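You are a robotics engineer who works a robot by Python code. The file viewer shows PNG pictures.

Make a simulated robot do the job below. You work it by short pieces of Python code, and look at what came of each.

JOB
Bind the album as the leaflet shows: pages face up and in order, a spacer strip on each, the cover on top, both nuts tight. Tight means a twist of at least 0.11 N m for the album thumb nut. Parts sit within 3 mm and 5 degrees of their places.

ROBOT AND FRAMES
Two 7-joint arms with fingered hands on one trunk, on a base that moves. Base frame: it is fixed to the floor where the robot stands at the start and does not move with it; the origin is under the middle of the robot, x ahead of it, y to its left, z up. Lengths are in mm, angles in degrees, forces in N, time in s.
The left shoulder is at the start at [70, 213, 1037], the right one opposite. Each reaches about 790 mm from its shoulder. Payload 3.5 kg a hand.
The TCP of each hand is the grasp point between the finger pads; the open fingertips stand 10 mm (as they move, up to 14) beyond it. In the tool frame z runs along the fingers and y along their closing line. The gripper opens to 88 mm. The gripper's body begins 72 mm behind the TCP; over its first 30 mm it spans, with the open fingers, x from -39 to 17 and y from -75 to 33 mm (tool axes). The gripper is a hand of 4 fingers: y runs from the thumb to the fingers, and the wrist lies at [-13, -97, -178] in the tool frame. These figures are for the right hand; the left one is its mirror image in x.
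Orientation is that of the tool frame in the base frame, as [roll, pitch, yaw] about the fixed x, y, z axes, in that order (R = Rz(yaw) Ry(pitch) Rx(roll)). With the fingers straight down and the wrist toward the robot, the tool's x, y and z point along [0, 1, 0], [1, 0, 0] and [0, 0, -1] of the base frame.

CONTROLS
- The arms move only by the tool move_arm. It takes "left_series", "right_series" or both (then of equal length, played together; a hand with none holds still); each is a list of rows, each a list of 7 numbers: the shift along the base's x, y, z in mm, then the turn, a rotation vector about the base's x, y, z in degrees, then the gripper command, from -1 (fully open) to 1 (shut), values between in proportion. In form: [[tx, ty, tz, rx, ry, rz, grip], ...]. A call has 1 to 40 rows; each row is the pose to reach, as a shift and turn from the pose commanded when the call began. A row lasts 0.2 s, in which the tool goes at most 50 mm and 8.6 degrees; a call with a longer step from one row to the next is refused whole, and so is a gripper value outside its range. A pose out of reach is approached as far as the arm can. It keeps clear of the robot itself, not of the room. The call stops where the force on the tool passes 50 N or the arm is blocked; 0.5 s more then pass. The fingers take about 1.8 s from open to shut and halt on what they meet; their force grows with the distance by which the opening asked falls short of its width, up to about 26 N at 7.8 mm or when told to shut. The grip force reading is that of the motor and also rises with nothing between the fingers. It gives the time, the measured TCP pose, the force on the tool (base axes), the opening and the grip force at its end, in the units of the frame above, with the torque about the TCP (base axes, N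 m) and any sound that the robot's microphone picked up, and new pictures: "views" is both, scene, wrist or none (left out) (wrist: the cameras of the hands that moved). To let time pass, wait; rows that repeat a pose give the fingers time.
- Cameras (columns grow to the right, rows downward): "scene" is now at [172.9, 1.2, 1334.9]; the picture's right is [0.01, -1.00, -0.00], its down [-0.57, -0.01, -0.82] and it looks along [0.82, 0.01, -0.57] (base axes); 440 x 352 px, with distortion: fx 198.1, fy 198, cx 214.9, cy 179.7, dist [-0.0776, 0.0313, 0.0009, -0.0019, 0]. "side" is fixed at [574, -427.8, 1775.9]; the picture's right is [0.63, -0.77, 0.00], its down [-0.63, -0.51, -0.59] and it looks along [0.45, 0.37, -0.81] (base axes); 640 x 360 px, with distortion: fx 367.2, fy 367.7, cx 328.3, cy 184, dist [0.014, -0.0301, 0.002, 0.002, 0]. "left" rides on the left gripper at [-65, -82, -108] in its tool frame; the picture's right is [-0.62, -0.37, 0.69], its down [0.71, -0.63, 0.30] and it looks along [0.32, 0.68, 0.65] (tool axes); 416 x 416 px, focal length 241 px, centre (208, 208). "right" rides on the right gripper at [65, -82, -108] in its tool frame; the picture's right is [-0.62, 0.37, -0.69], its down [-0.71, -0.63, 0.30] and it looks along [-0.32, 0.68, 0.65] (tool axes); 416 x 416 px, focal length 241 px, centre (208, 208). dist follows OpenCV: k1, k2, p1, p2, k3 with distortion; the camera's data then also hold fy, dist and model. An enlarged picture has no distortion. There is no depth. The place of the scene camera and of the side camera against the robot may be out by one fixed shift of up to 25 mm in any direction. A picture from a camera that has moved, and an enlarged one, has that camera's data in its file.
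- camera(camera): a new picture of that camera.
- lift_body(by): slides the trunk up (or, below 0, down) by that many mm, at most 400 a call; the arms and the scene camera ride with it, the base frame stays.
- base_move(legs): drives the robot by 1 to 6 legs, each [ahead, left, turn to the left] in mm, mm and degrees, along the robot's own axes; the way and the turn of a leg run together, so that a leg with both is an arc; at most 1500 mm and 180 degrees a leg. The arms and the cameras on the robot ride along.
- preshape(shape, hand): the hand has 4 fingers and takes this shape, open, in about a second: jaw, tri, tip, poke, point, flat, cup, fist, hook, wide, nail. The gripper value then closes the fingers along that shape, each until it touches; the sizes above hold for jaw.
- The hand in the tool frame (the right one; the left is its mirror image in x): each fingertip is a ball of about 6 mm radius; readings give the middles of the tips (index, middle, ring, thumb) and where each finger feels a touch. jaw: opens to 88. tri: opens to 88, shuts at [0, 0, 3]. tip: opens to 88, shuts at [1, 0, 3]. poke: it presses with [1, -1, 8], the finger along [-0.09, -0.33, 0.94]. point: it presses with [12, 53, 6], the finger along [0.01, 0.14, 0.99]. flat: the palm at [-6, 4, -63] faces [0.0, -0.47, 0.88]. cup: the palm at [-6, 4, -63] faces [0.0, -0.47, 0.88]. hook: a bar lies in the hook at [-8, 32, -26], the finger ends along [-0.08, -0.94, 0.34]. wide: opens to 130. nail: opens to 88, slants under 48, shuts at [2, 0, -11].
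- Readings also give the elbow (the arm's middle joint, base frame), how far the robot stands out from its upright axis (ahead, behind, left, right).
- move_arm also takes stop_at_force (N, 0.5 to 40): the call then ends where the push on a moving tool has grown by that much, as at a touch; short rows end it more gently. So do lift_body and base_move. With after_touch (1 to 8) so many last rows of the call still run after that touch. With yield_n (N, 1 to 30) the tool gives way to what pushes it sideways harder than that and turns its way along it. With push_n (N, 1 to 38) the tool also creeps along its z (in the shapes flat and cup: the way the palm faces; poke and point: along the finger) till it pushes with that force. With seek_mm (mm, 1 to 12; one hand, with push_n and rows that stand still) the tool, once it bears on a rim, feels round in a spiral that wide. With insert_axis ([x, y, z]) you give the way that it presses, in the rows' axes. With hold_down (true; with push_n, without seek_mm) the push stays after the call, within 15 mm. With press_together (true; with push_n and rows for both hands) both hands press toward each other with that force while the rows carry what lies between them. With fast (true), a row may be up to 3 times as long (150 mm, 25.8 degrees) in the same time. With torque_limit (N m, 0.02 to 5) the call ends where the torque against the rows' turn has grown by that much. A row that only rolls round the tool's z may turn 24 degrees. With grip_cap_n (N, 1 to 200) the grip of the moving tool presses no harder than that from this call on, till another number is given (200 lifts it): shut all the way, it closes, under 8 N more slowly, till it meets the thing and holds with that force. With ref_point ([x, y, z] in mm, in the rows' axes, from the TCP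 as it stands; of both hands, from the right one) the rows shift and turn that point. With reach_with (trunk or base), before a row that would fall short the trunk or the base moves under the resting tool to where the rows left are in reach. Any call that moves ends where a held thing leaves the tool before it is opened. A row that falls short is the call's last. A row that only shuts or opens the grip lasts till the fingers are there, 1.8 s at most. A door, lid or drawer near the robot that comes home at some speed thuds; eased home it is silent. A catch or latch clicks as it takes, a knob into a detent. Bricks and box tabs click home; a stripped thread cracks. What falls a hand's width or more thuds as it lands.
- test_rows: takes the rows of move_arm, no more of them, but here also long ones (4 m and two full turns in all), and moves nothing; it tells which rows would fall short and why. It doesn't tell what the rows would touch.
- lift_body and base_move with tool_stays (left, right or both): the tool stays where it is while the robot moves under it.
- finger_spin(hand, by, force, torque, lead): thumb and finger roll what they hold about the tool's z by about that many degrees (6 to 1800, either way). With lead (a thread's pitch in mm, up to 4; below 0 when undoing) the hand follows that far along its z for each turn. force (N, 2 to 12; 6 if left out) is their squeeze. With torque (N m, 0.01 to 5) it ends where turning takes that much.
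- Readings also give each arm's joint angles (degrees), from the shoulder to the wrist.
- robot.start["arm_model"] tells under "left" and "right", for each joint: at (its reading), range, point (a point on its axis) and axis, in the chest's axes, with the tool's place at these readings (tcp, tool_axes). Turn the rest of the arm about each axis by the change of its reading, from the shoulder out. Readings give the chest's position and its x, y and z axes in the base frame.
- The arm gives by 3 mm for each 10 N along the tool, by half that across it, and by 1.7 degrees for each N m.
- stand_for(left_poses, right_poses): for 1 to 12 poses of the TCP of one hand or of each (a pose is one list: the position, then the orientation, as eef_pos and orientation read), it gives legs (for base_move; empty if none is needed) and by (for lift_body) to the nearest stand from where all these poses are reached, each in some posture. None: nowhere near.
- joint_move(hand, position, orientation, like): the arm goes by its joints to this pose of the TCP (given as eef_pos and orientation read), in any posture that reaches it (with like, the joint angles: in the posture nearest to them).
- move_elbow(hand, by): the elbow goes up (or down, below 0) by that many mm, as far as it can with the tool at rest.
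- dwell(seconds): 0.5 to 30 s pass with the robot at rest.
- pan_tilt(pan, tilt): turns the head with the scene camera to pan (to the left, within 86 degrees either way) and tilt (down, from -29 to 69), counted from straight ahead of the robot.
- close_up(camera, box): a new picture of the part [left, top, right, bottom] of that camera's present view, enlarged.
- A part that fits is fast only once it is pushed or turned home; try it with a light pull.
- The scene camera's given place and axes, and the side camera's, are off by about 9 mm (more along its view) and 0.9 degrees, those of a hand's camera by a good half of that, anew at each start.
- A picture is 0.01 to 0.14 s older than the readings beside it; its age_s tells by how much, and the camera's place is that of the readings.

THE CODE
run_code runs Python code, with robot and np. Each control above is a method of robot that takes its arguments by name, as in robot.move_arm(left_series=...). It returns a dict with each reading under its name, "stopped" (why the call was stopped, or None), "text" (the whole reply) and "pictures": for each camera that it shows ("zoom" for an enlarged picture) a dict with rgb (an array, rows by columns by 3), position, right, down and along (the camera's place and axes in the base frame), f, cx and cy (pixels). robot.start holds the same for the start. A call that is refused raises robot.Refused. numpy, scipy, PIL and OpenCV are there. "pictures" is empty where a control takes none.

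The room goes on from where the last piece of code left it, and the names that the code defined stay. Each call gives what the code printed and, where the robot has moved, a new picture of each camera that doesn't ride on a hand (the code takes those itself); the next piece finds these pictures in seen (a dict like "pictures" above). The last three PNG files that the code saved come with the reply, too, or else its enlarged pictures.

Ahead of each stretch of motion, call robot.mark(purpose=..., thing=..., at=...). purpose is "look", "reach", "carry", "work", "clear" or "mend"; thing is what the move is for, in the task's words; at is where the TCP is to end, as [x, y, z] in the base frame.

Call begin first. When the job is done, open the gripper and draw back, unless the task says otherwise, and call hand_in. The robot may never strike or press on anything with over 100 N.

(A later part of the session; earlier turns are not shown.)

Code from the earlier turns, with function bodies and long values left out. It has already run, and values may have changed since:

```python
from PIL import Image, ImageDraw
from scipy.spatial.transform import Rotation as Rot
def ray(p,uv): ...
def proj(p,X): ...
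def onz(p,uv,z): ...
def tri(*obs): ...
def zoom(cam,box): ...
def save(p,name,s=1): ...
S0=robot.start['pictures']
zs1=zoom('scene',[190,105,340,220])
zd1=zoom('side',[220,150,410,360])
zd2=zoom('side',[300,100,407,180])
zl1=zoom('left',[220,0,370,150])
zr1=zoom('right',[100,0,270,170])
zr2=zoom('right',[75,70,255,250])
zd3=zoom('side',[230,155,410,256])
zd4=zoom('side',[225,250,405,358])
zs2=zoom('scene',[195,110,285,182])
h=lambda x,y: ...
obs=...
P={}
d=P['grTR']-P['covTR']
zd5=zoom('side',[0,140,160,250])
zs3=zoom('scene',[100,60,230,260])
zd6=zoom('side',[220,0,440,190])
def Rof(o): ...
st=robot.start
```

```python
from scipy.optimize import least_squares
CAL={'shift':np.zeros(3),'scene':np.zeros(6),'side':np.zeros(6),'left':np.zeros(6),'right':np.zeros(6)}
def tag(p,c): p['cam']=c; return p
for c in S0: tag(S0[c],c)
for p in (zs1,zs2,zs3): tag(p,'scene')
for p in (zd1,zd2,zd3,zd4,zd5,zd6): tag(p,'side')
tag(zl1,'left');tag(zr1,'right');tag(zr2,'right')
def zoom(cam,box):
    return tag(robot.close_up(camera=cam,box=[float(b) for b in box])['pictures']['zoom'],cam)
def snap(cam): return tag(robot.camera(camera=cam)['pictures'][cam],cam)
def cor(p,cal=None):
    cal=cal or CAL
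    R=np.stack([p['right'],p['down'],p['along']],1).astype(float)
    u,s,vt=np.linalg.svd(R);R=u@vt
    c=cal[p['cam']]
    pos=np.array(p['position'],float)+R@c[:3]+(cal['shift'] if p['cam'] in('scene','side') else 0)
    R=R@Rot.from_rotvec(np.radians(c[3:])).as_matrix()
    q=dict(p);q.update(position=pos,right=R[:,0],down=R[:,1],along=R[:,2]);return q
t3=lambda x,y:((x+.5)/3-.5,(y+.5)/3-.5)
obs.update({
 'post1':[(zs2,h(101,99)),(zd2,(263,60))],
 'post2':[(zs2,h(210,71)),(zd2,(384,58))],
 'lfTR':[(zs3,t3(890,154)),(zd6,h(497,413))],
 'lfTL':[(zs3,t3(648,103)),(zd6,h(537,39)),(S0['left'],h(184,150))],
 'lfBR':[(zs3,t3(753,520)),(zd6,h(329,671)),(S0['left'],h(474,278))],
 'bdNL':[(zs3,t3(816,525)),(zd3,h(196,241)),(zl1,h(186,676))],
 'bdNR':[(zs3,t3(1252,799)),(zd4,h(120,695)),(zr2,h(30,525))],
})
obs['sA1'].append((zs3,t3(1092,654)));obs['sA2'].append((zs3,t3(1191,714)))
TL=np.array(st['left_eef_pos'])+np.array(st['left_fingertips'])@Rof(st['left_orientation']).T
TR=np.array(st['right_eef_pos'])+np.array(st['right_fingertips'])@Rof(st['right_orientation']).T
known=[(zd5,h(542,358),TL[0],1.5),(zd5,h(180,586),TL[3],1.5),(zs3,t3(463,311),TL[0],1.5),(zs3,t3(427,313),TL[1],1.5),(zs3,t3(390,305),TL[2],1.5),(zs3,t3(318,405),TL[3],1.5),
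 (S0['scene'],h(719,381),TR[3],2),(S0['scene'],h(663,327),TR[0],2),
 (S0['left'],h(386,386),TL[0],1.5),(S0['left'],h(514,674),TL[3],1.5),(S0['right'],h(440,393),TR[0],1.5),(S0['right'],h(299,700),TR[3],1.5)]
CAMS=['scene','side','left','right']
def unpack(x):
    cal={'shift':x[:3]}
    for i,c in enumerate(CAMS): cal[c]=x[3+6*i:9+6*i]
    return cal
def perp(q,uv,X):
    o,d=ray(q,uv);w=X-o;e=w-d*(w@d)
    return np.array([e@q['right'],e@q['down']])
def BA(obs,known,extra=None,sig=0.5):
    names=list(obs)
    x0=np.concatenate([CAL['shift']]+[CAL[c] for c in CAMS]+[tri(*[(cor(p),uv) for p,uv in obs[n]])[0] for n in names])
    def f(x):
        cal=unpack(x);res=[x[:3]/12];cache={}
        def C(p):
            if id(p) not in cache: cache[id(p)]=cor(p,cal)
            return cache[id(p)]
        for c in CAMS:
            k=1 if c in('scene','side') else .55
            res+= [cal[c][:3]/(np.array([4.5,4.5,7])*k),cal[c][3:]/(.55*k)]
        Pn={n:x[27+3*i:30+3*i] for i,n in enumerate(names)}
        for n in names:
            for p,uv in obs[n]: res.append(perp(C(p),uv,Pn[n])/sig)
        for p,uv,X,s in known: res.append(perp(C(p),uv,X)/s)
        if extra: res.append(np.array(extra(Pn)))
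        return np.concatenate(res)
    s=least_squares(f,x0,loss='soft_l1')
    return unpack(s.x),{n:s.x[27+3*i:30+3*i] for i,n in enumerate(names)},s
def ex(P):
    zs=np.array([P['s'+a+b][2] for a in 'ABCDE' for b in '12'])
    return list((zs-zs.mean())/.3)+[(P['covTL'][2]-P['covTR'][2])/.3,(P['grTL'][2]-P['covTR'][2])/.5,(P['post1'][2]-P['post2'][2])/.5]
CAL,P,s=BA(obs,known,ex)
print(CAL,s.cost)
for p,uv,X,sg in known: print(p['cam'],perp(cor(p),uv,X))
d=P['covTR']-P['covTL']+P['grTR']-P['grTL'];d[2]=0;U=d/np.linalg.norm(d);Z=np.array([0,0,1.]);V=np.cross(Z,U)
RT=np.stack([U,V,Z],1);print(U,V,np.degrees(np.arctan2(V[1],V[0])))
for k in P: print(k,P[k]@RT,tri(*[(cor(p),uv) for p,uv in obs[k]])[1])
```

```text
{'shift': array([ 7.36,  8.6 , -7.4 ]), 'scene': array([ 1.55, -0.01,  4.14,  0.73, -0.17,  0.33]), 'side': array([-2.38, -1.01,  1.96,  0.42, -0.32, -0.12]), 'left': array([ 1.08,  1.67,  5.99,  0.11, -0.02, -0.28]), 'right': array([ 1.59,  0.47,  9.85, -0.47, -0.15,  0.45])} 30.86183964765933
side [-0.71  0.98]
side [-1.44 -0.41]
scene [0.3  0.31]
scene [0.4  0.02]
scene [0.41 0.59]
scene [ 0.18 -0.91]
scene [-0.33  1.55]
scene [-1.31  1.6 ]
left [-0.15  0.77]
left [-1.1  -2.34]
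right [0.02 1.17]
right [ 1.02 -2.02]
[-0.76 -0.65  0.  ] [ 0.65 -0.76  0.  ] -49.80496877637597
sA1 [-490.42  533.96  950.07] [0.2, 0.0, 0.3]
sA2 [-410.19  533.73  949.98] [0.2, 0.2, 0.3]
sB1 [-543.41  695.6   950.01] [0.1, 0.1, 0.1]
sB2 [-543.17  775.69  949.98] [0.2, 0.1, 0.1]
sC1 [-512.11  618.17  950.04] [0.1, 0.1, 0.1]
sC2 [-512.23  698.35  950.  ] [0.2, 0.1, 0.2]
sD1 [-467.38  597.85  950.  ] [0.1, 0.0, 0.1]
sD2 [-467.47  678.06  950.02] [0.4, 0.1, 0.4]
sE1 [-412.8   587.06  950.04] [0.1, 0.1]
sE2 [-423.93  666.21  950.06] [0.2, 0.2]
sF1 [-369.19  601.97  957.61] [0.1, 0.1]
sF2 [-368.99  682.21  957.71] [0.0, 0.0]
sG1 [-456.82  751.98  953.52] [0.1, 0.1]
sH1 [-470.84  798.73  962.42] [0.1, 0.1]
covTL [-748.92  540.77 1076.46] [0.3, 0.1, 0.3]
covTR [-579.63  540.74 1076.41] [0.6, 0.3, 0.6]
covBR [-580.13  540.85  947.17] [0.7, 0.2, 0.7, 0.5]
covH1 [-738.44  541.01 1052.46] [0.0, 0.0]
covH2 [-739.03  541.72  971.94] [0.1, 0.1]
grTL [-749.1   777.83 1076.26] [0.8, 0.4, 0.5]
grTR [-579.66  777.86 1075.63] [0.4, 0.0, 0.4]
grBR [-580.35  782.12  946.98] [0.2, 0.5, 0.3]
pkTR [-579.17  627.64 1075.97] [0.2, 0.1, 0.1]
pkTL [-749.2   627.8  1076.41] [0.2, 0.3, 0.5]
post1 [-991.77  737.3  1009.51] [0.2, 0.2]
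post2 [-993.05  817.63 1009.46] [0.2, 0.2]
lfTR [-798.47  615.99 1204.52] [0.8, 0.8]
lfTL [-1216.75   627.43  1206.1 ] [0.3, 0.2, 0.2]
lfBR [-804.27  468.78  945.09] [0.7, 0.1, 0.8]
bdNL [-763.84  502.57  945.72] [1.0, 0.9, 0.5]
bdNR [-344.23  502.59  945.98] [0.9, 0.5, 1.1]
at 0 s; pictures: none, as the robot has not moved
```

```python
T=lambda X:np.array(X)@RT
B=lambda X:RT@np.array(X,float)
zt=941
sd=cor(S0['side']);sc=cor(S0['scene'])
for n,p,uv,z in [('table front',zd6,h(412,0),zt),('table front',zd6,h(257,715),zt),('wall',zd6,h(833,0),zt),('wall',zd6,h(929,715),zt),('table NR',zs3,t3(1203,960),zt),('table FR',S0['scene'],h(703,348),zt),
  ('alb',zd2,(225,122),zt+3),('alb',zd2,(411,118),zt+3),('alb',zd2,(233,311),zt+3),('alb',zd2,(435,307),zt+3),('postbase',zd2,(262,130),zt+3),('postbase',zd2,(377,128),zt+3),
  ('lf base',zd6,h(588,678),zt+3),('lf base',zd6,h(601,314),zt+3),
  ('wheel',zs3,t3(541,955),10),('wheel',zs3,t3(732,960),10),('wheel',zs3,t3(815,830),10),('wheel',zs3,t3(545,822),10),('seat',zs3,t3(422,745),470),('seat',zs3,t3(755,755),470),('seat',zs3,t3(528,588),470),
  ('leg',S0['scene'],h(484,692),0),('leg',S0['scene'],h(573,598),0),('leftwall',zs3,t3(0,990),0),('leftwall',zs3,t3(520,770),0)]:
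    print(n,T(onz(cor(p),uv,z)))
print('robot',T([0,0,0]))
za=zoom('side',[328,105,388,139]);zb=zoom('left',[222,55,282,115]);zc=zoom('left',[190,25,250,85])
save(za,'a.png',2);save(zb,'b.png',2);save(zc,'c.png',2)
```

```text
table front [-1797.88   447.05   941.  ]
table front [-767.47  419.64  941.  ]
wall [-1788.97   941.08   941.  ]
wall [-760.57  912.4   941.  ]
table NR [-298.1   401.12  941.  ]
table FR [-292.34  892.11  941.  ]
alb [-1000.31   712.44   944.  ]
alb [-1002.28   842.86   944.  ]
alb [-831.29  714.5   944.  ]
alb [-832.71  843.82  944.  ]
postbase [-992.13  738.09  944.  ]
postbase [-992.87  818.33  944.  ]
lf base [-795.77  662.42  944.  ]
lf base [-1217.2    670.85   944.  ]
wheel [-1347.92   297.71    10.  ]
wheel [-1144.14   527.79    10.  ]
wheel [-1297.81   791.41    10.  ]
wheel [-1634.15   420.      10.  ]
seat [-1356.71   243.35   470.  ]
seat [-1057.15   570.57   470.  ]
seat [-1659.09   503.96   470.  ]
leg [-332.57  444.9     0.  ]
leg [-321.08  840.11    0.  ]
leftwall [-1834.    -378.61     0.  ]
leftwall [-1817.93   441.05     0.  ]
robot [0. 0. 0.]
at 0 s; pictures: a.png, b.png, c.png
```

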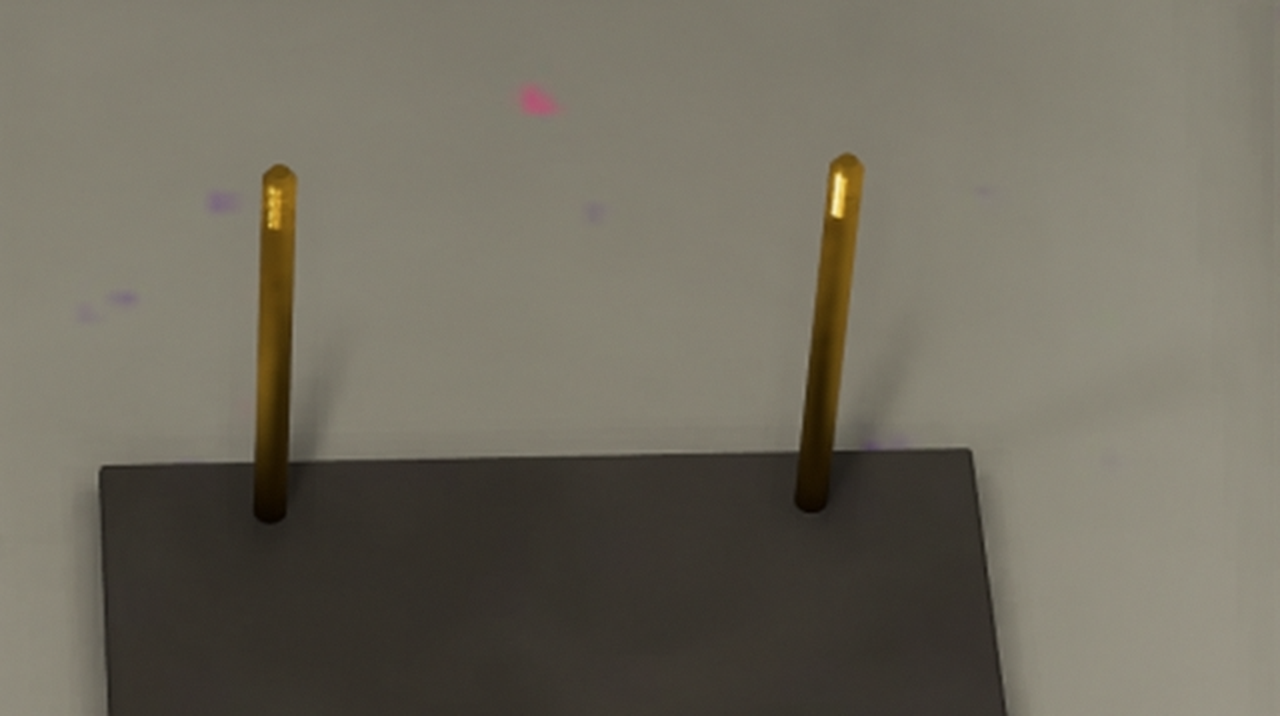

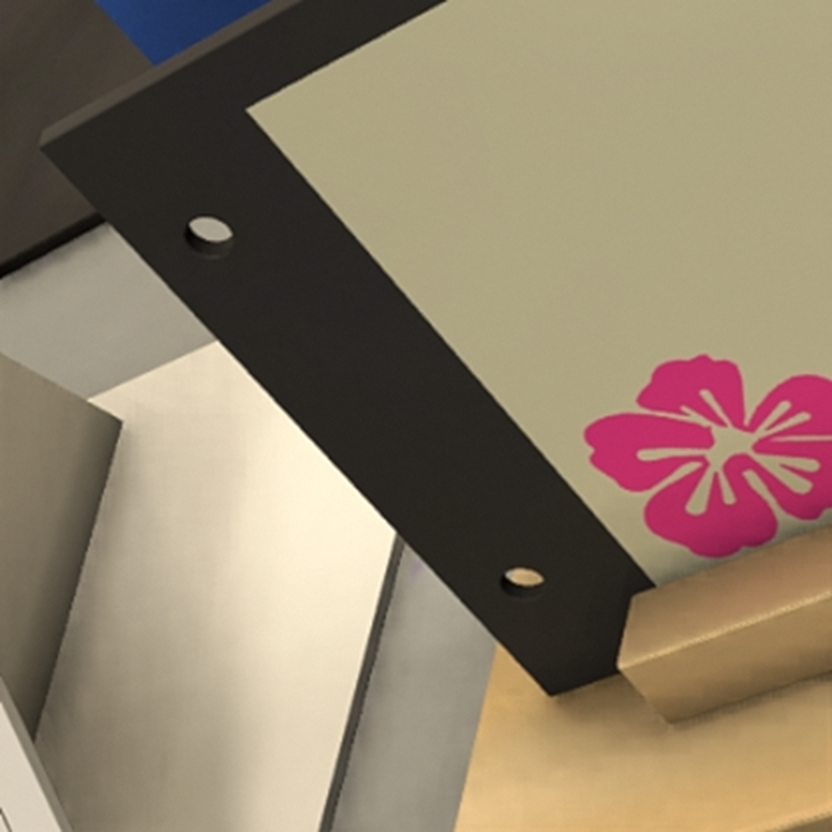

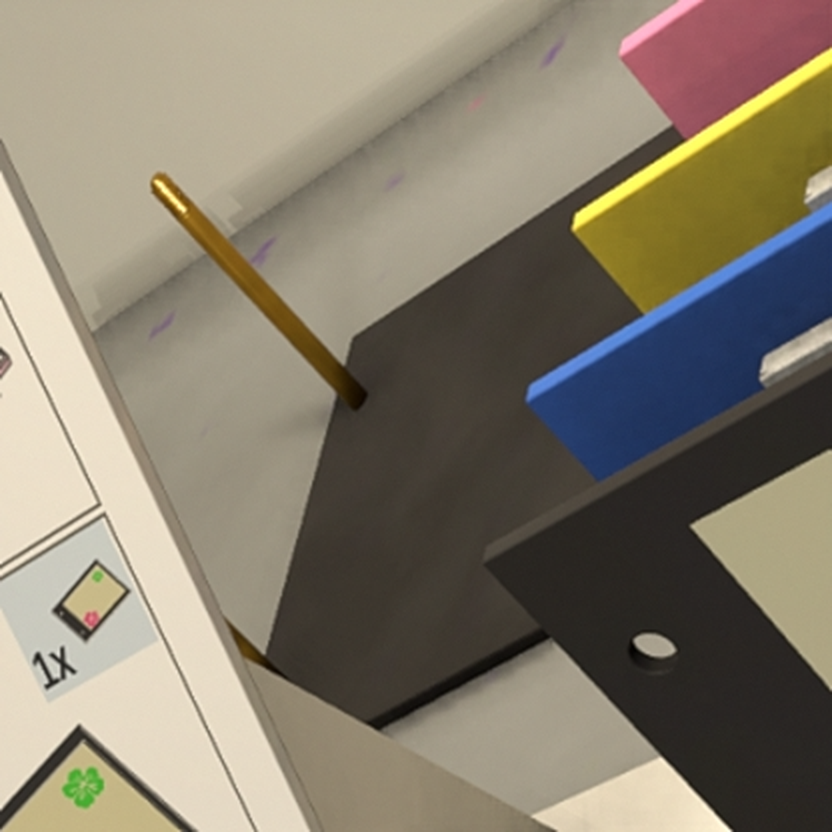

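```python
za=zoom('side',[420,270,580,360]);zb=zoom('scene',[325,60,440,205]);zc=zoom('scene',[0,0,140,145])
save(za,'a.png',2);save(zb,'b.png',3);save(zc,'c.png',3)
```

```text
at 0 s; pictures: a.png, b.png, c.png
```

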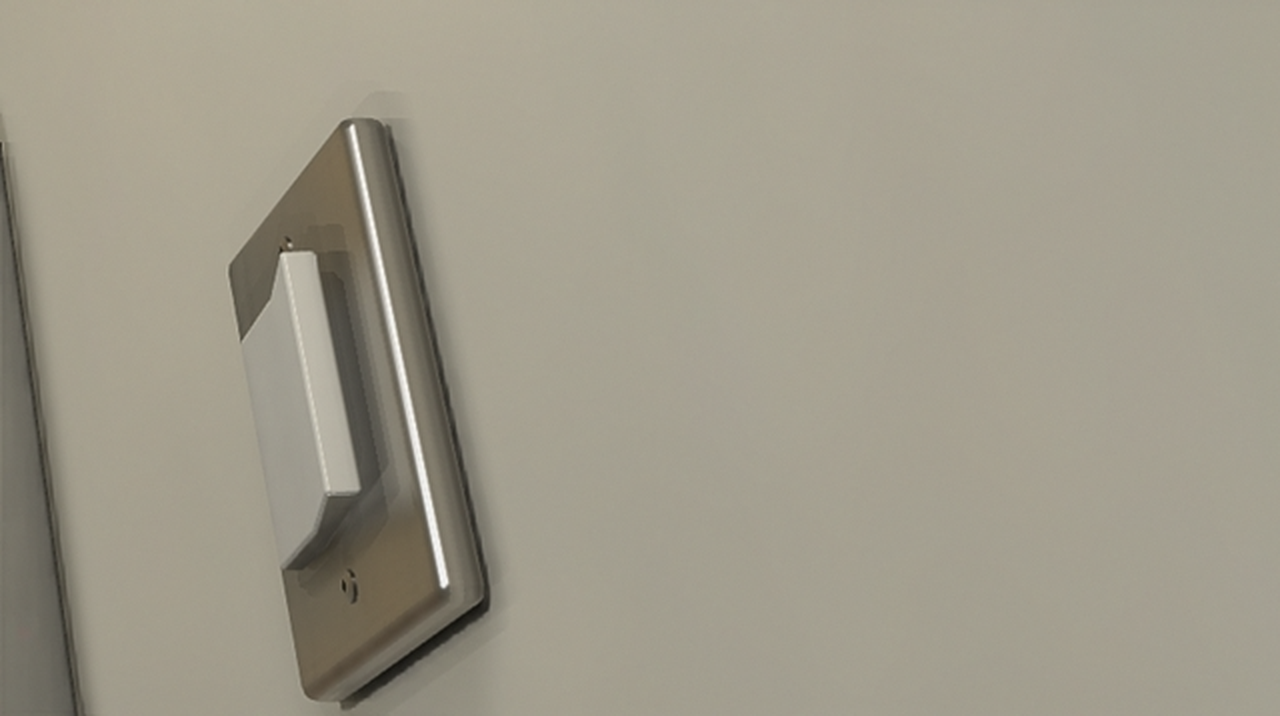

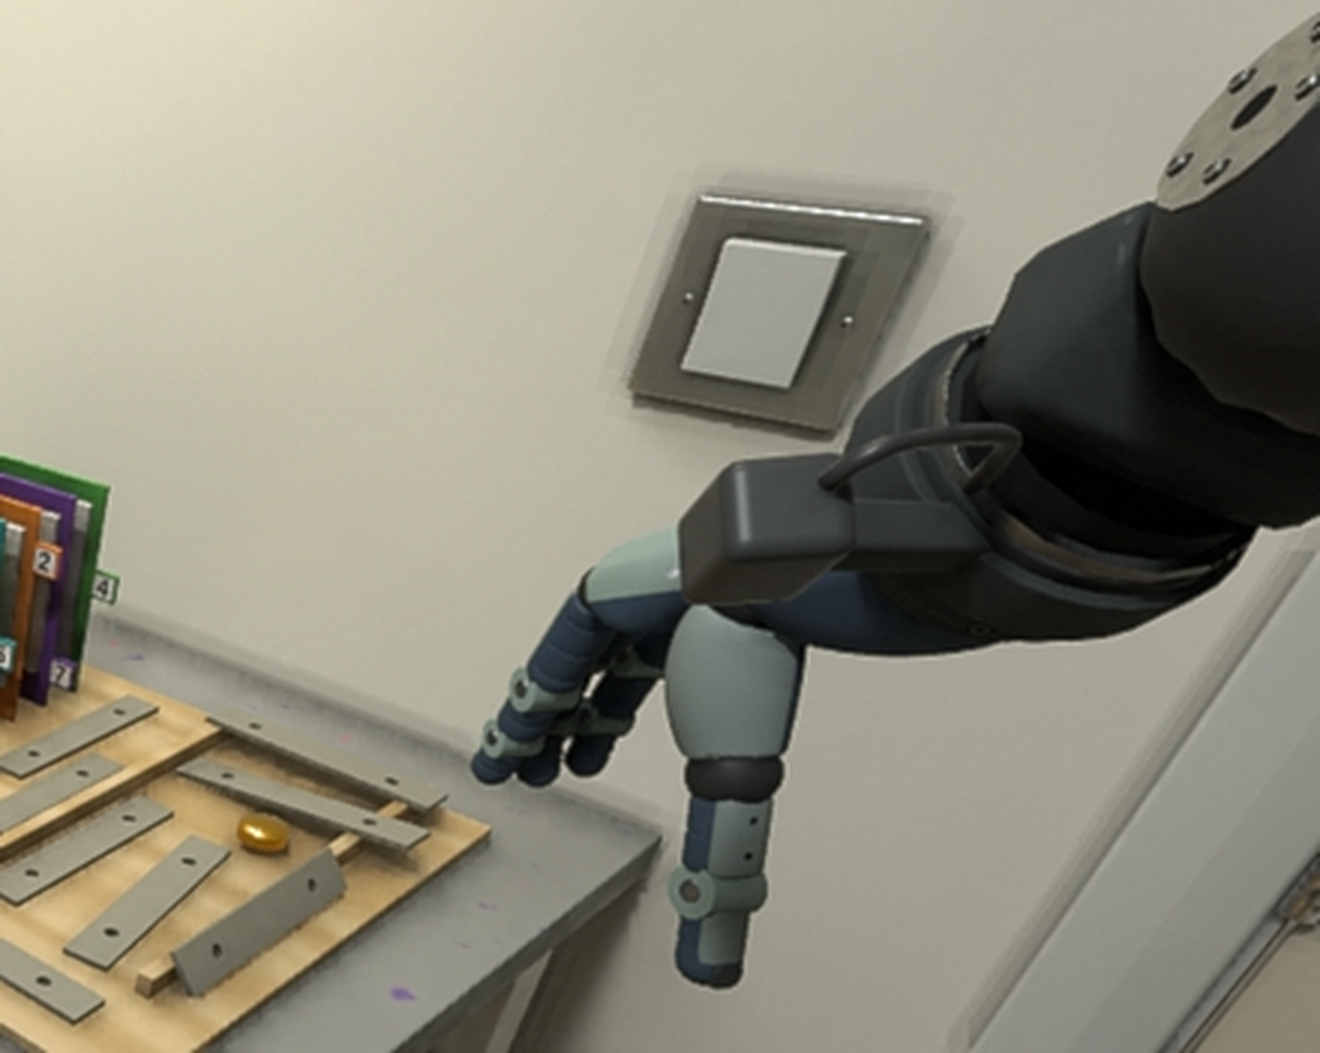

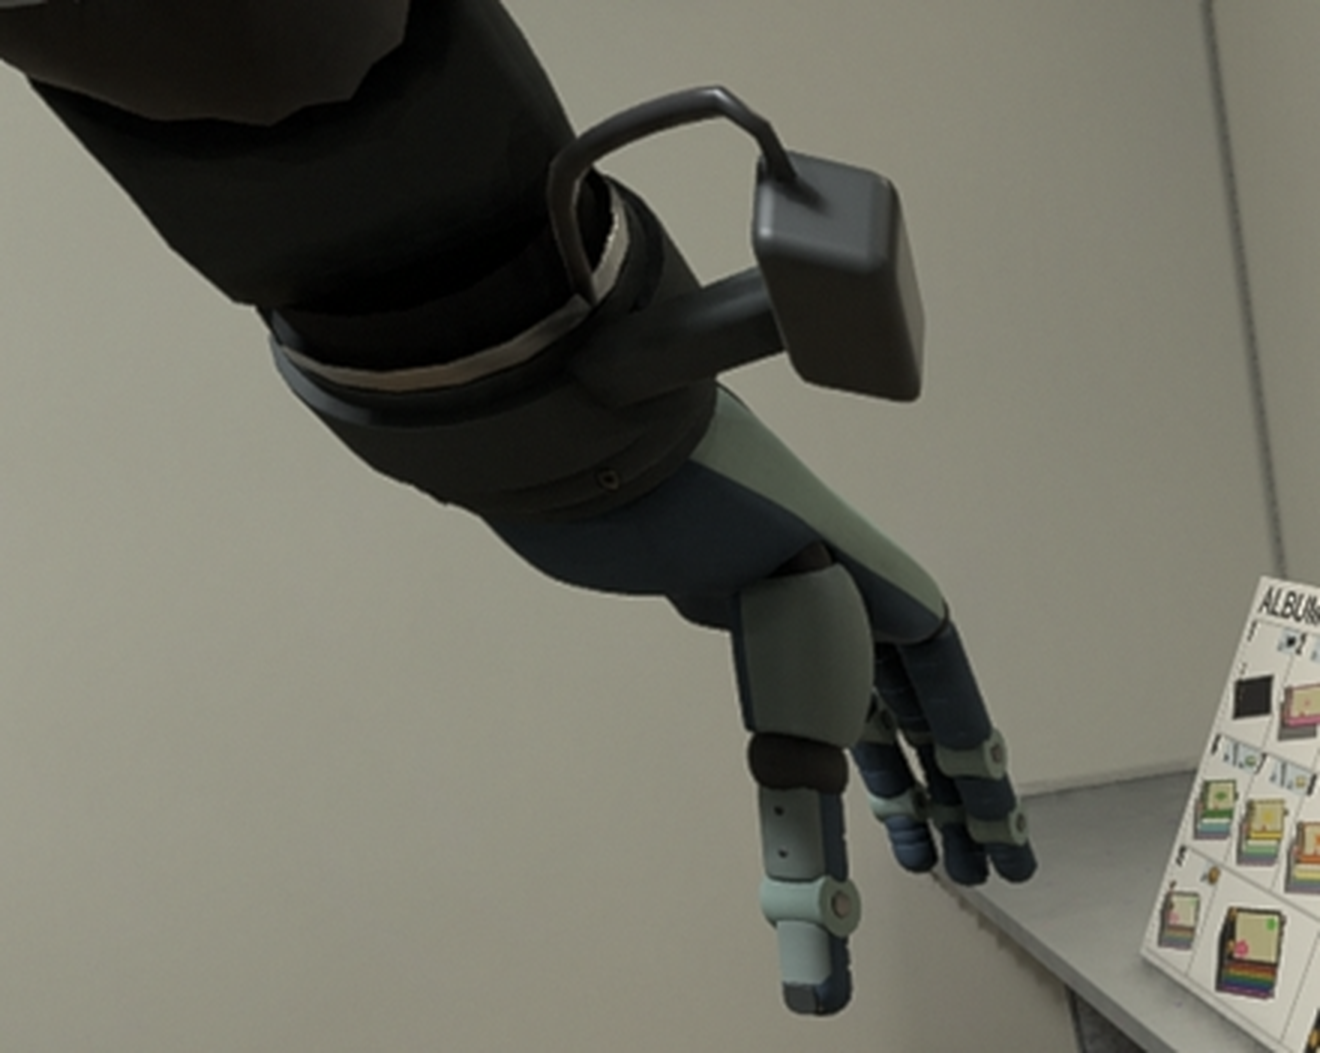

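```python
zsw,zR,zL=za,zb,zc
for a,b in [((288,244),(688,298)),((347,585),(848,321)),((383,121),(705,193)),((486,600),(929,218))]:
    X,e=tri((cor(zsw),h(*a)),(cor(zR),t3(*b)));print('switch',T(X),e)
def intool(p,pos,ori,mirror=False):
    R=Rof(ori);q=dict(p);M=np.diag([-1,1,1.]) if mirror else np.eye(3)
    q['position']=M@R.T@(p['position']-np.array(pos))
    for k in('right','down','along'): q[k]=M@R.T@p[k]
    return q
qR=intool(cor(zR),st['right_eef_pos'],st['right_orientation']);qL=intool(cor(zL),st['left_eef_pos'],st['left_orientation'],True)
qD=intool(cor(zd5),st['left_eef_pos'],st['left_orientation'],True)
print(qR['position'],qL['position'],qD['position'])
for n,a,b in [('box back top out',(735,468),(885,182)),('box back bottom out',(735,552),(883,265)),('box back bottom in',(850,540),(760,240)),('box front bottom out',(690,600),(918,398)),('box front top out',(680,520),(922,322)),('cable',(825,483),(785,178)),('cable top',(1012,435),(718,97)),('screw',(981,630),(609,479))]:
    print(n,tri((qR,t3(*a)),(qL,t3(*b))))
for n,a,b,c in [('idx PIP',(520,690),(997,754),(446,339)),('idx DIP',(492,739),(1020,824),(511,358)),('thumb IP',(690,890),(841,904),(162,558)),('idx MCP',(590,592),(935,625),(316,279)),('thumb MCP',(735,778),(798,760),(118,478))]:
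    print(n,tri((qR,t3(*a)),(qL,t3(*b)),(qD,h(*c))))
# wrist axis overlay
ims=[]
for q,z in((qR,zR),(qL,zL)):
    im=Image.fromarray(z['rgb']).resize((880,702));d=ImageDraw.Draw(im)
    ax=np.array([0,.605,.796]);e1=np.array([1,0,0.]);e2=np.cross(ax,e1);W=np.array([-13,-97,-178.])
    for s_,r_,col in[(0,35,'red'),(45,42,'yellow'),(75,35,'cyan')]:
        pts=[W+ax*s_+r_*(np.cos(a)*e1+np.sin(a)*e2) for a in np.linspace(0,2*np.pi,40)]
        d.line([tuple(x) for x in proj(q,pts)*2],fill=col)
    ims.append(im)
ims[0].save('a.png');ims[1].save('b.png')
```

```text
switch [-367.8   893.5  1192.44] [0.5, 0.5]
switch [-304.67  890.56 1192.59] [0.1, 0.1]
switch [-377.96  901.78 1234.02] [0.5, 0.5]
switch [-294.02  899.89 1232.83] [1.0, 1.0]
[ 250.5  -323.3  -205.95] [ 190.4  -343.2  -109.85] [ 614.81   53.71 -552.89]
box back top out (array([  81.07,  -98.19, -135.08]), [0.4, 0.4])
box back bottom out (array([  83.  , -108.82, -124.87]), [0.1, 0.1])
box back bottom in (array([  67.91, -111.31, -127.69]), [0.3, 0.3])
box front bottom out (array([  75.45,  -93.  , -109.78]), [0.7, 0.7])
box front top out (array([  73.19,  -79.73, -119.75]), [0.5, 0.5])
cable (array([  70.54, -104.81, -134.81]), [0.2, 0.2])
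cable top (array([  69.17, -123.71, -144.81]), [6.2, 6.2])
screw (array([ 15.56, -85.13, -99.91]), [2.3, 2.3])
idx PIP (array([ 13.62,  36.78, -29.2 ]), [0.7, 0.5, 0.4])
idx DIP (array([11.34, 44.54, -9.03]), [0.8, 0.5, 0.7])
thumb IP (array([  8.19, -45.31, -15.13]), [0.4, 0.2, 0.3])
idx MCP (array([ 10.7 ,  26.37, -63.19]), [0.7, 1.3, 2.0])
thumb MCP (array([  4.83, -37.56, -42.82]), [1.1, 1.4, 1.1])
at 0 s; pictures: a.png, b.png
```

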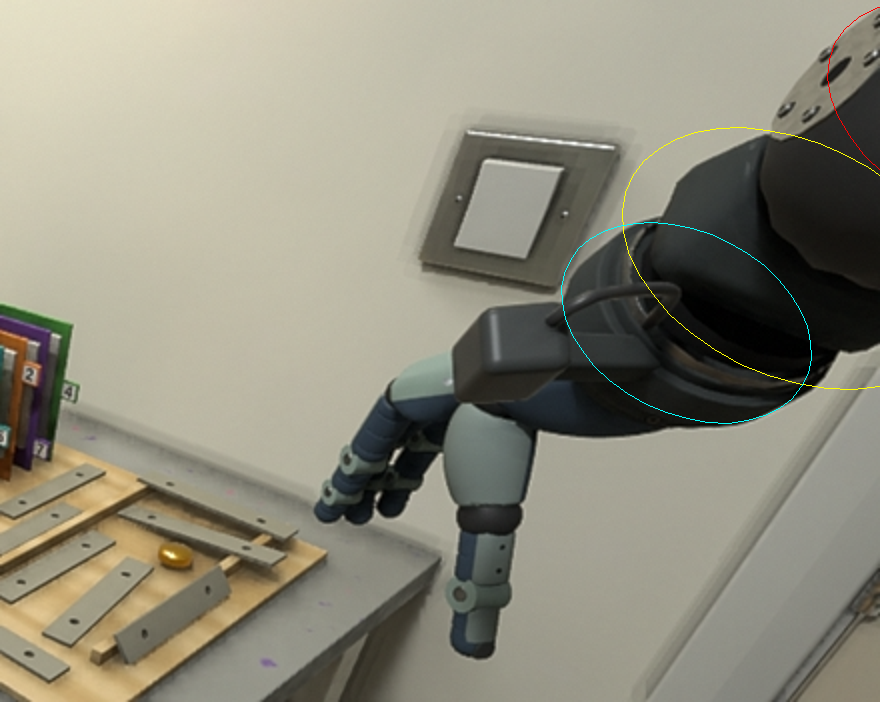

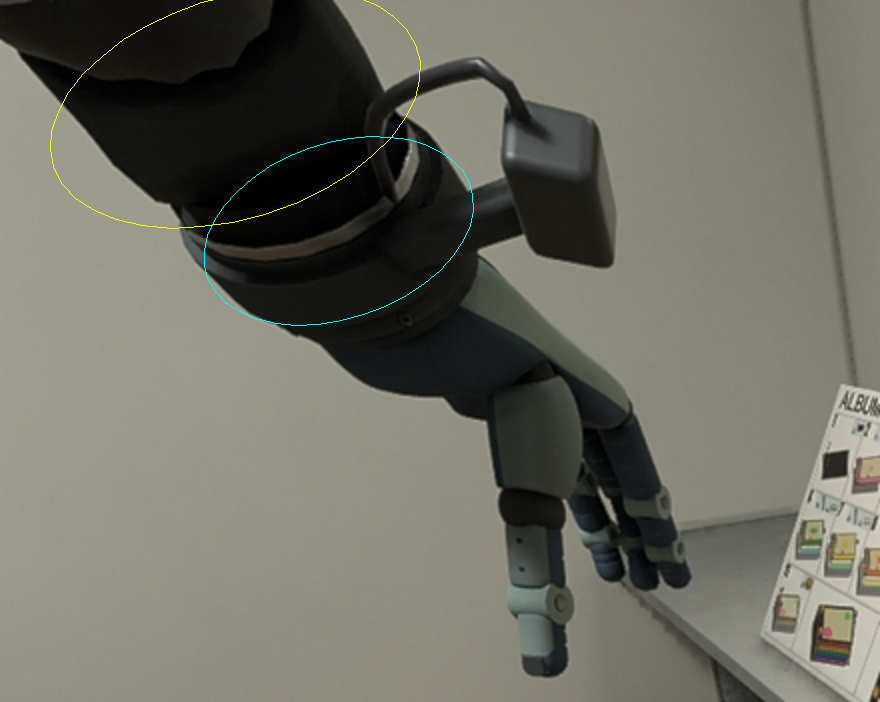

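```python
AM=st['arm_model']
def rotm(a,th):
    K=np.array([[0,-a[2],a[1]],[a[2],0,-a[0]],[-a[1],a[0],0]]);return np.eye(3)+np.sin(th)*K+(1-np.cos(th))*K@K
_am={hd:(np.array(AM[hd]['at']),np.array(AM[hd]['point']),np.array([np.array(a)/np.linalg.norm(a) for a in AM[hd]['axis']]),np.array(AM[hd]['tcp']),np.array(AM[hd]['tool_axes']).T,np.array(AM[hd]['range'])) for hd in AM}
def fk(q,hd='right'):
    at,pt,ax,tcp,R0,_=_am[hd];R=np.eye(3);t=np.zeros(3);ps=[];as_=[]
    for i in range(7):
        ps.append(R@pt[i]+t);as_.append(R@ax[i])
        Ri=rotm(ax[i],np.radians(q[i]-at[i]));t=t+R@(pt[i]-Ri@pt[i]);R=R@Ri
    return R@tcp+t,R@R0,np.array(ps),np.array(as_)
def ik(p,R,q0,hd='right',qref=None,it=80):
    q=np.array(q0,float);rg=_am[hd][5];mid=rg.mean(1);half=(rg[:,1]-rg[:,0])/2
    for k in range(it):
        t,Rc,ps,ax=fk(q,hd)
        e=np.concatenate([(p-t)/200,Rot.from_matrix(R@Rc.T).as_rotvec()])
        J=np.vstack([np.cross(ax,t-ps).T/200,ax.T])
        Jp=J.T@np.linalg.inv(J@J.T+1e-3*np.eye(6))
        g=-((q-mid)/half)**5*.3 if qref is None else np.radians(qref-q)*.2
        dq=Jp@e+(np.eye(7)-np.linalg.pinv(J)@J)@g*(k<it-10)
        dq*=min(1,.3/max(1e-9,np.abs(dq).max()))
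        q=np.clip(q+np.degrees(dq),rg[:,0],rg[:,1])
    return q,np.linalg.norm(e)*200,np.min(np.minimum(q-rg[:,0],rg[:,1]-q))
def Ryz(y,z):
    z=np.array(z,float);z/=np.linalg.norm(z);y=np.array(y,float);y-=z*(y@z);y/=np.linalg.norm(y);return np.stack([np.cross(y,z),y,z],1)
s_,c_=np.sin,np.cos;rad=np.radians
def Rplace(th): return Ryz([s_(rad(th)),0,-c_(rad(th))],[-c_(rad(th)),0,-s_(rad(th))])
Rpick=Ryz([0,1,0],[-1,0,0]);RdU=Ryz([-1,0,0],[0,0,-1]);RdV=Ryz([0,1,0],[0,0,-1])
key={'pickCov':([-594,543,1040],Rpick),'pickGr':([-594,780,1040],Rpick),'liftCov':([-594,543,1200],Rpick),'flat':([-720,790,1180],Rplace(5)),'thread':([-888,810,1040],Rplace(10)),'low':([-892,810,995],Rplace(17)),
 'sA':([-450,534,958],RdV),'sH':([-430,799,965],RdV),'sB':([-543,735,958],RdU),'sF':([-369,642,958],Ryz([-.82,0,.57],[-.57,0,-.82])),'sPl':([-1032,778,958],RdU),'sPlH':([-1032,778,1030],RdU),'nut2':([-1032,818,1010],RdU)}
def chest(u,v,hd,z):
    f=np.array([-s_(rad(hd)),c_(rad(hd)),0]);return np.array([u,v,z]),np.stack([f,np.cross(Z,f),Z],1)
def evals(u,v,hd,z,verbose=False):
    c,Rc=chest(u,v,hd,z);out=[]
    for n,(p,R) in key.items():
        q,e,m=ik(Rc.T@(np.array(p)-c),Rc.T@R,[70,40,20,80,20,-20,0])
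        ps=fk(q)[2]@Rc.T+c
        out.append((n,e,m))
        if verbose: print(n,q.round(),round(e,1),round(m),'elbow',ps[3].round(),'wrist',ps[5].round())
    return out
for u,v,hd,z in[(-750,230,30,1270),(-700,230,45,1270),(-800,230,15,1270),(-750,180,40,1270)]:
    print(u,v,hd,z);evals(u,v,hd,z,True)
def pose(p,R): return list(map(float,np.r_[B(p),Rot.from_matrix(RT@R).as_euler('xyz',degrees=True)]))
r=robot.stand_for(right_poses=[pose(*v) for v in list(key.values())[:12]]);print(r['text'])
```

```text
-750 230 30 1270
pickCov [ 80. 121.   7. 127. -55. -44. -47.] 0.0 17 elbow [-303.  391. 1268.] wrist [-416.  446. 1027.]
pickGr [118. 107.  13.  99. -40. -31. -17.] 0.0 40 elbow [-325.  486. 1207.] wrist [-416.  683. 1027.]
liftCov [ 170.   55. -140.  144.  -84.  -61.  -32.] 141.4 0 elbow [-383.  525. 1425.] wrist [-369.  402. 1217.]
flat [121.  85.  74. 105.  61. -34.  65.] 0.0 23 elbow [-371.  582. 1290.] wrist [-551.  777. 1292.]
thread [102.  54.  59.  95.  26. -17.  79.] 0.0 49 elbow [-503.  674. 1297.] wrist [-730.  797. 1166.]
low [ 99.  48.  58.  91.  29. -15.  79.] 0.0 53 elbow [-533.  683. 1290.] wrist [-750.  797. 1140.]
sA [ 160.   73. -112.  144.  -84.   19. -112.] 37.2 0 elbow [-354.  549. 1331.] wrist [-416.  436. 1126.]
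sH [122.  32. -58. 109. -48.  24. -20.] 0.0 35 elbow [-551.  665. 1382.] wrist [-417.  702. 1143.]
sB [130.  43. -45. 100. -53. -28. -97.] 0.0 31 elbow [-498.  649. 1385.] wrist [-446.  748. 1136.]
sF [ 104.  110.   22.   58.  -33.  -99. -112.] 0.0 16 elbow [-316.  466. 1222.] wrist [-188.  655. 1049.]
sPl [ 99.  10.  42.  61.   9. -24. -73.] 0.0 33 elbow [-721.  664. 1294.] wrist [-935.  791. 1136.]
sPlH [108.  12.  44.  66.  15. -27. -71.] 0.0 35 elbow [-707.  662. 1341.] wrist [-935.  791. 1208.]
nut2 [102.   8.  39.  51.   8. -35. -70.] 0.0 31 elbow [-727.  659. 1308.] wrist [-935.  831. 1188.]
-700 230 45 1270
pickCov [ 84. 131.  -9. 128. -64. -46. -51.] 0.0 16 elbow [-301.  441. 1264.] wrist [-416.  446. 1027.]
pickGr [ 96. 119.  24. 104. -51. -28. -17.] 0.0 28 elbow [-320.  524. 1229.] wrist [-416.  683. 1027.]
liftCov [ 35. 140.  15. 144. -73. -61. -43.] 57.8 0 elbow [-354.  460. 1436.] wrist [-377.  440. 1184.]
flat [ 99. 104. 101. 114.  65. -30.  68.] 0.0 19 elbow [-358.  603. 1268.] wrist [-551.  777. 1292.]
thread [106.  72.  57. 103.  30. -11.  80.] 0.0 41 elbow [-486.  702. 1288.] wrist [-730.  797. 1166.]
low [103.  65.  55.  99.  31.  -9.  81.] 0.0 45 elbow [-518.  713. 1287.] wrist [-750.  797. 1140.]
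sA [  50.  130.    5.  144.  -66.   15. -121.] 50.7 0 elbow [-322.  472. 1370.] wrist [-409.  433. 1127.]
sH [126.  44. -72. 116. -56.  28. -26.] 0.0 28 elbow [-553.  701. 1377.] wrist [-417.  702. 1143.]
sB [ 136.   49.  -64.  108.  -61.  -23. -101.] 0.0 23 elbow [-518.  690. 1385.] wrist [-446.  748. 1136.]
sF [  93.  128.   28.   64.  -39.  -96. -111.] 0.0 19 elbow [-307.  479. 1237.] wrist [-188.  655. 1049.]
sPl [105.  22.  31.  71.   3. -17. -65.] 0.0 45 elbow [-725.  691. 1318.] wrist [-935.  791. 1136.]
sPlH [114.  25.  35.  76.  11. -21. -66.] 0.0 48 elbow [-705.  689. 1360.] wrist [-935.  791. 1208.]
nut2 [108.  22.  30.  63.   4. -28. -64.] 0.0 45 elbow [-721.  690. 1334.] wrist [-935.  831. 1188.]
-800 230 15 1270
pickCov [ 80. 111.  23. 123. -45. -42. -40.] 0.0 21 elbow [-317.  328. 1260.] wrist [-416.  446. 1027.]
pickGr [166. 117.  -4.  90.   4. -39. -34.] 0.0 4 elbow [-357.  414. 1133.] wrist [-416.  683. 1027.]
liftCov [170.  53. -96. 144. -84. -43. -24.] 23.8 0 elbow [-373.  438. 1422.] wrist [-412.  442. 1183.]
flat [122.  64.  61.  94.  46. -44.  64.] 0.0 38 elbow [-402.  548. 1339.] wrist [-551.  777. 1292.]
thread [ 99.  36.  61.  83.  26. -26.  76.] 0.0 58 elbow [-529.  634. 1297.] wrist [-730.  797. 1166.]
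low [ 97.  30.  59.  79.  29. -24.  75.] 0.0 53 elbow [-558.  641. 1287.] wrist [-750.  797. 1140.]
sA [141.  56. -76. 144. -69.  25. -94.] 0.0 0 elbow [-386.  509. 1379.] wrist [-437.  437. 1136.]
sH [127.  32. -35.  99. -28.  12. -24.] 0.0 43 elbow [-500.  593. 1398.] wrist [-417.  702. 1143.]
sB [123.  39. -23.  88. -43. -38. -95.] 0.0 41 elbow [-478.  596. 1369.] wrist [-446.  748. 1136.]
sF [ 170.  104.  -50.   39.  -37. -110.  -99.] 79.5 0 elbow [-341.  425. 1176.] wrist [-169.  579. 1010.]
sPl [ 93.  -5.  47.  46.  14. -33. -82.] 0.0 18 elbow [-735.  620. 1267.] wrist [-935.  791. 1136.]
sPlH [102.  -3.  51.  53.  19. -35. -79.] 0.0 20 elbow [-723.  621. 1317.] wrist [-935.  791. 1208.]
nut2 [ 94. -11.  36.  29.   2. -49. -68.] 0.0 12 elbow [-756.  609. 1266.] wrist [-935.  831. 1188.]
-750 180 40 1270
pickCov [ 81. 129.   9. 120. -61. -45. -36.] 0.0 18 elbow [-334.  377. 1270.] wrist [-416.  446. 1027.]
pickGr [112. 115.  21.  88. -42. -37. -10.] 0.0 32 elbow [-361.  471. 1203.] wrist [-416.  683. 1027.]
liftCov [ 170.   52. -147.  144.  -84.  -56.  -17.] 182.6 0 elbow [-448.  528. 1441.] wrist [-397.  401. 1242.]
flat [111.  93.  89.  93.  74. -35.  52.] 0.0 10 elbow [-411.  568. 1275.] wrist [-551.  777. 1292.]
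thread [105.  66.  56.  90.  29. -23.  74.] 0.0 54 elbow [-521.  643. 1292.] wrist [-730.  797. 1166.]
low [102.  60.  54.  86.  30. -20.  74.] 0.0 54 elbow [-550.  653. 1288.] wrist [-750.  797. 1140.]
sA [ 163.   72. -119.  142.  -84.   20.  -95.] 17.6 0 elbow [-414.  559. 1340.] wrist [-438.  434. 1134.]
sH [121.  43. -66.  98. -51.  20. -14.] 0.0 33 elbow [-572.  644. 1362.] wrist [-417.  702. 1143.]
sB [134.  55. -55.  89. -58. -33. -91.] 0.0 26 elbow [-513.  624. 1365.] wrist [-446.  748. 1136.]
sF [ 115.  115.   18.   39.  -17. -109. -123.] 0.0 6 elbow [-363.  472. 1197.] wrist [-188.  655. 1049.]
sPl [101.  20.  28.  61.  -2. -27. -67.] 0.0 43 elbow [-743.  641. 1302.] wrist [-935.  791. 1136.]
sPlH [111.  23.  31.  66.   5. -30. -68.] 0.0 46 elbow [-726.  638. 1349.] wrist [-935.  791. 1208.]
nut2 [103.  19.  28.  49.  -2. -39. -65.] 0.0 42 elbow [-746.  639. 1308.] wrist [-935.  831. 1188.]
solution.py:74: UserWarning: Gimbal lock detected. Setting third angle to zero since it is not possible to uniquely determine all angles.
legs: None
by: None
at 0 s; pictures: scene, side
```

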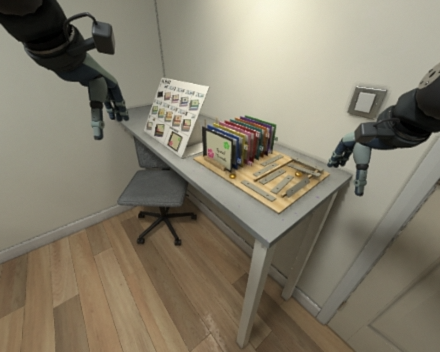

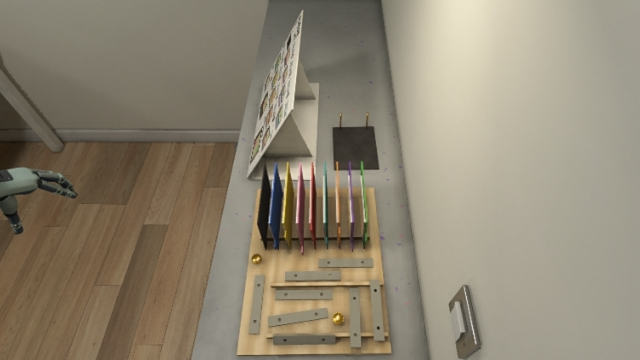

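```python
robot.mark(purpose='look',thing='floor and table edge before driving',at=st['right_eef_pos'])
r=robot.pan_tilt(pan=-15,tilt=62)
print(r['text'])
p=tag(r['pictures']['scene'],'scene');save(p,'a.png',2)
```

```text
time: 1.3
left_eef_pos: [526.3, 198.9, 1214.7]
left_orientation: [-179.9, 0.0, 90.0]
left_wrist_force: [-0.1, 0.4, 0.9]
left_ft_torque: [0.0, 0.02, 0.02]
left_gripper_width: 87.5
left_finger_force: 0.1
left_shape: jaw
left_fingertips: [[-5.5, 48.8, 1.8], [9.3, 50.1, 2.6], [23.0, 50.1, 0.1], [-0.2, -50.4, 0.7]]
left_joint angles: [167.5, 8.4, 23.9, 68.7, 46.1, -56.8, -30.9]
left_elbow: [157.9, 244.4, 1315.3]
right_eef_pos: [507.2, -242.6, 1119.4]
right_orientation: [-180.0, 0.0, 90.0]
right_wrist_force: [-0.5, -0.2, 0.7]
right_ft_torque: [-0.03, -0.04, 0.02]
right_gripper_width: 87.5
right_finger_force: 0.0
right_shape: jaw
right_fingertips: [[4.4, 48.9, 1.6], [-9.1, 50.9, 3.5], [-22.8, 50.0, -0.5], [-0.4, -50.0, 0.9]]
right_joint angles: [169.9, 26.1, 29.9, 94.4, 49.5, -34.9, -29.4]
right_elbow: [142.6, -329.2, 1300.2]
trunk travel left (down, up): [-600.0, 240.0]
robot x, y, heading: [-0.9, -1.9, -0.1]
stands out: [589.0, 265.0, 311.0, 405.0]
chest position: [2.1, -0.7, 1036.6]
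chest axes: [[1.0, 0.0, -0.0025], [0.0, 1.0, 0.0003], [0.0025, -0.0003, 1.0]]
head pan, tilt: [-15.0, 61.9]
at 1 s; pictures: scene, side, a.png
```

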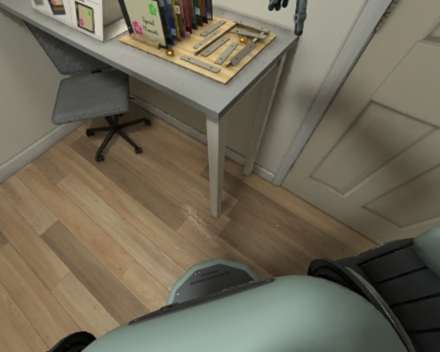

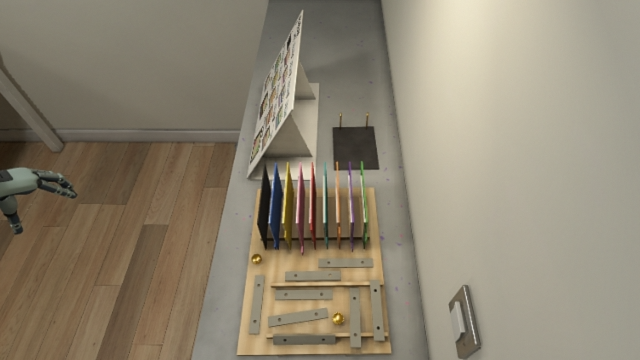

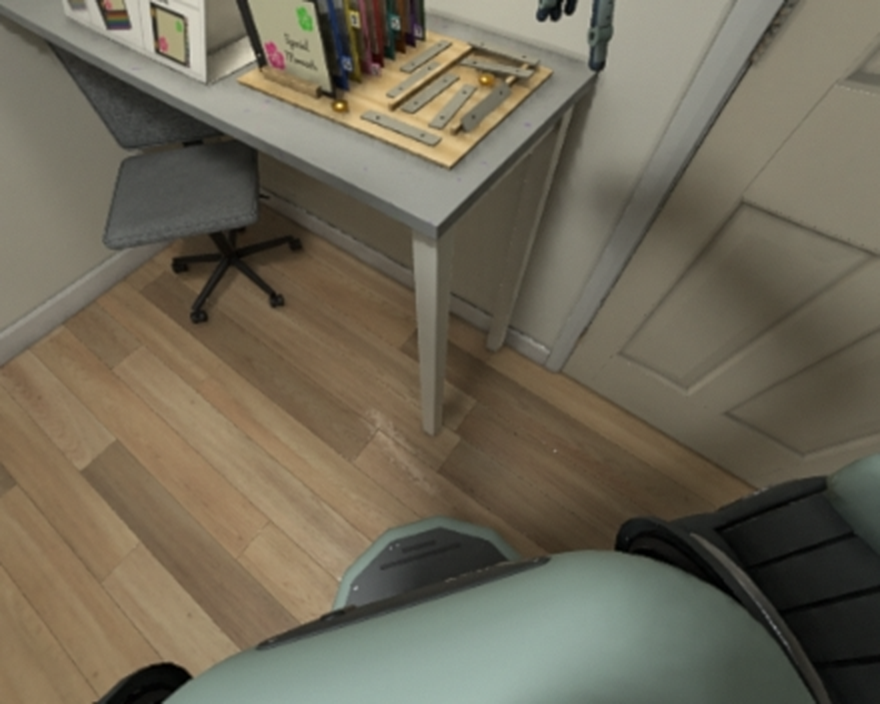

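```python
pc=cor(p);pHead=p
print(pc['position'])
for uv in[(440,517),(380,535),(340,580),(490,530),(517,556)]:
    print([onz(pc,h(*uv),z)[:2].round() for z in(100,250,400)])
for uv in[(400,598),(550,555),(260,645),(620,555)]:
    print('chest',[onz(pc,h(*uv),z)[:2].round() for z in(1150,1050,950,850)])
print(T(onz(pc,h(431,433),0)),T(onz(pc,h(435,224),941)),T(onz(pc,h(278,303),10)),T(onz(pc,h(253,210),470)),T(onz(pc,h(105,243),470)))
key.pop('liftCov');key['liftBlue']=([-600,572,1180],Rpick);key['sF']=([-369,642,958],Ryz([-.9,0,.43],[-.43,0,-.9]))
res=[]
for u in(-860,-820,-780,-740):
  for v in(140,170,200):
    for hd in(15,30,45):
        o=evals(u,v,hd,1272);res.append((min(m-e for n,e,m in o),u,v,hd,sorted([(round(m-e),n) for n,e,m in o])[:4]))
for x in sorted(res,reverse=True)[:12]:print(x)
```

```text
[ 141.44  -15.1  1274.54]
[array([271., -73.]), array([255., -65.]), array([238., -58.])]
[array([269., 100.]), array([253.,  85.]), array([236.,  70.])]
[array([187., 225.]), array([181., 194.]), array([175., 164.])]
[array([ 201., -197.]), array([ 193., -174.]), array([ 186., -150.])]
[array([ 118., -246.]), array([ 121., -216.]), array([ 124., -187.])]
chest [array([138.,  -5.]), array([134.,   3.]), array([131.,  12.]), array([128.,  20.])]
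chest [array([137., -49.]), array([133., -76.]), array([ 129., -103.]), array([ 125., -130.])]
chest [array([136.,  34.]), array([132.,  73.]), array([128., 112.]), array([124., 151.])]
chest [array([131., -68.]), array([ 122., -111.]), array([ 114., -154.]), array([ 105., -197.])]
[-339.48  445.22    0.  ] [-303.75  407.72  941.  ] [-1146.9    537.71    10.  ] [-1084.79   585.35   470.  ] [-1353.97   247.83   470.  ]
(np.float64(-0.7443694965726898), -820, 200, 15, [(-1, 'liftBlue'), (3, 'nut2'), (7, 'sA'), (12, 'sF')])
(np.float64(-19.999683683523713), -820, 170, 15, [(-20, 'nut2'), (-10, 'sPl'), (0, 'liftBlue'), (1, 'sF')])
(np.float64(-20.595739138044358), -860, 170, 15, [(-21, 'sF'), (-20, 'liftBlue'), (1, 'nut2'), (18, 'sA')])
(np.float64(-21.116441261463144), -780, 200, 15, [(-21, 'nut2'), (-5, 'sPl'), (0, 'sA'), (1, 'liftBlue')])
(np.float64(-44.52292120120447), -740, 140, 30, [(-45, 'liftBlue'), (-39, 'nut2'), (-19, 'sPl'), (2, 'sA')])
(np.float64(-45.336447300307306), -860, 200, 15, [(-45, 'liftBlue'), (-16, 'sF'), (15, 'sA'), (21, 'nut2')])
(np.float64(-46.296407636958534), -860, 140, 15, [(-46, 'sF'), (-36, 'nut2'), (-11, 'sPl'), (-1, 'liftBlue')])
(np.float64(-47.93249019728796), -740, 200, 15, [(-48, 'nut2'), (-45, 'sA'), (-31, 'sPl'), (-17, 'liftBlue')])
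(np.float64(-49.31984277437738), -820, 140, 45, [(-49, 'sF'), (-41, 'flat'), (-24, 'sA'), (8, 'pickCov')])
(np.float64(-49.87414317649592), -780, 170, 45, [(-50, 'sA'), (3, 'sF'), (4, 'liftBlue'), (10, 'pickCov')])
(np.float64(-52.358860963307606), -820, 140, 15, [(-52, 'nut2'), (-31, 'sPl'), (-23, 'sF'), (-10, 'sPlH')])
(np.float64(-53.310723835163586), -780, 170, 15, [(-53, 'nut2'), (-26, 'sPl'), (-11, 'sPlH'), (3, 'liftBlue')])
at 1 s; pictures: none, as the robot has not moved
```

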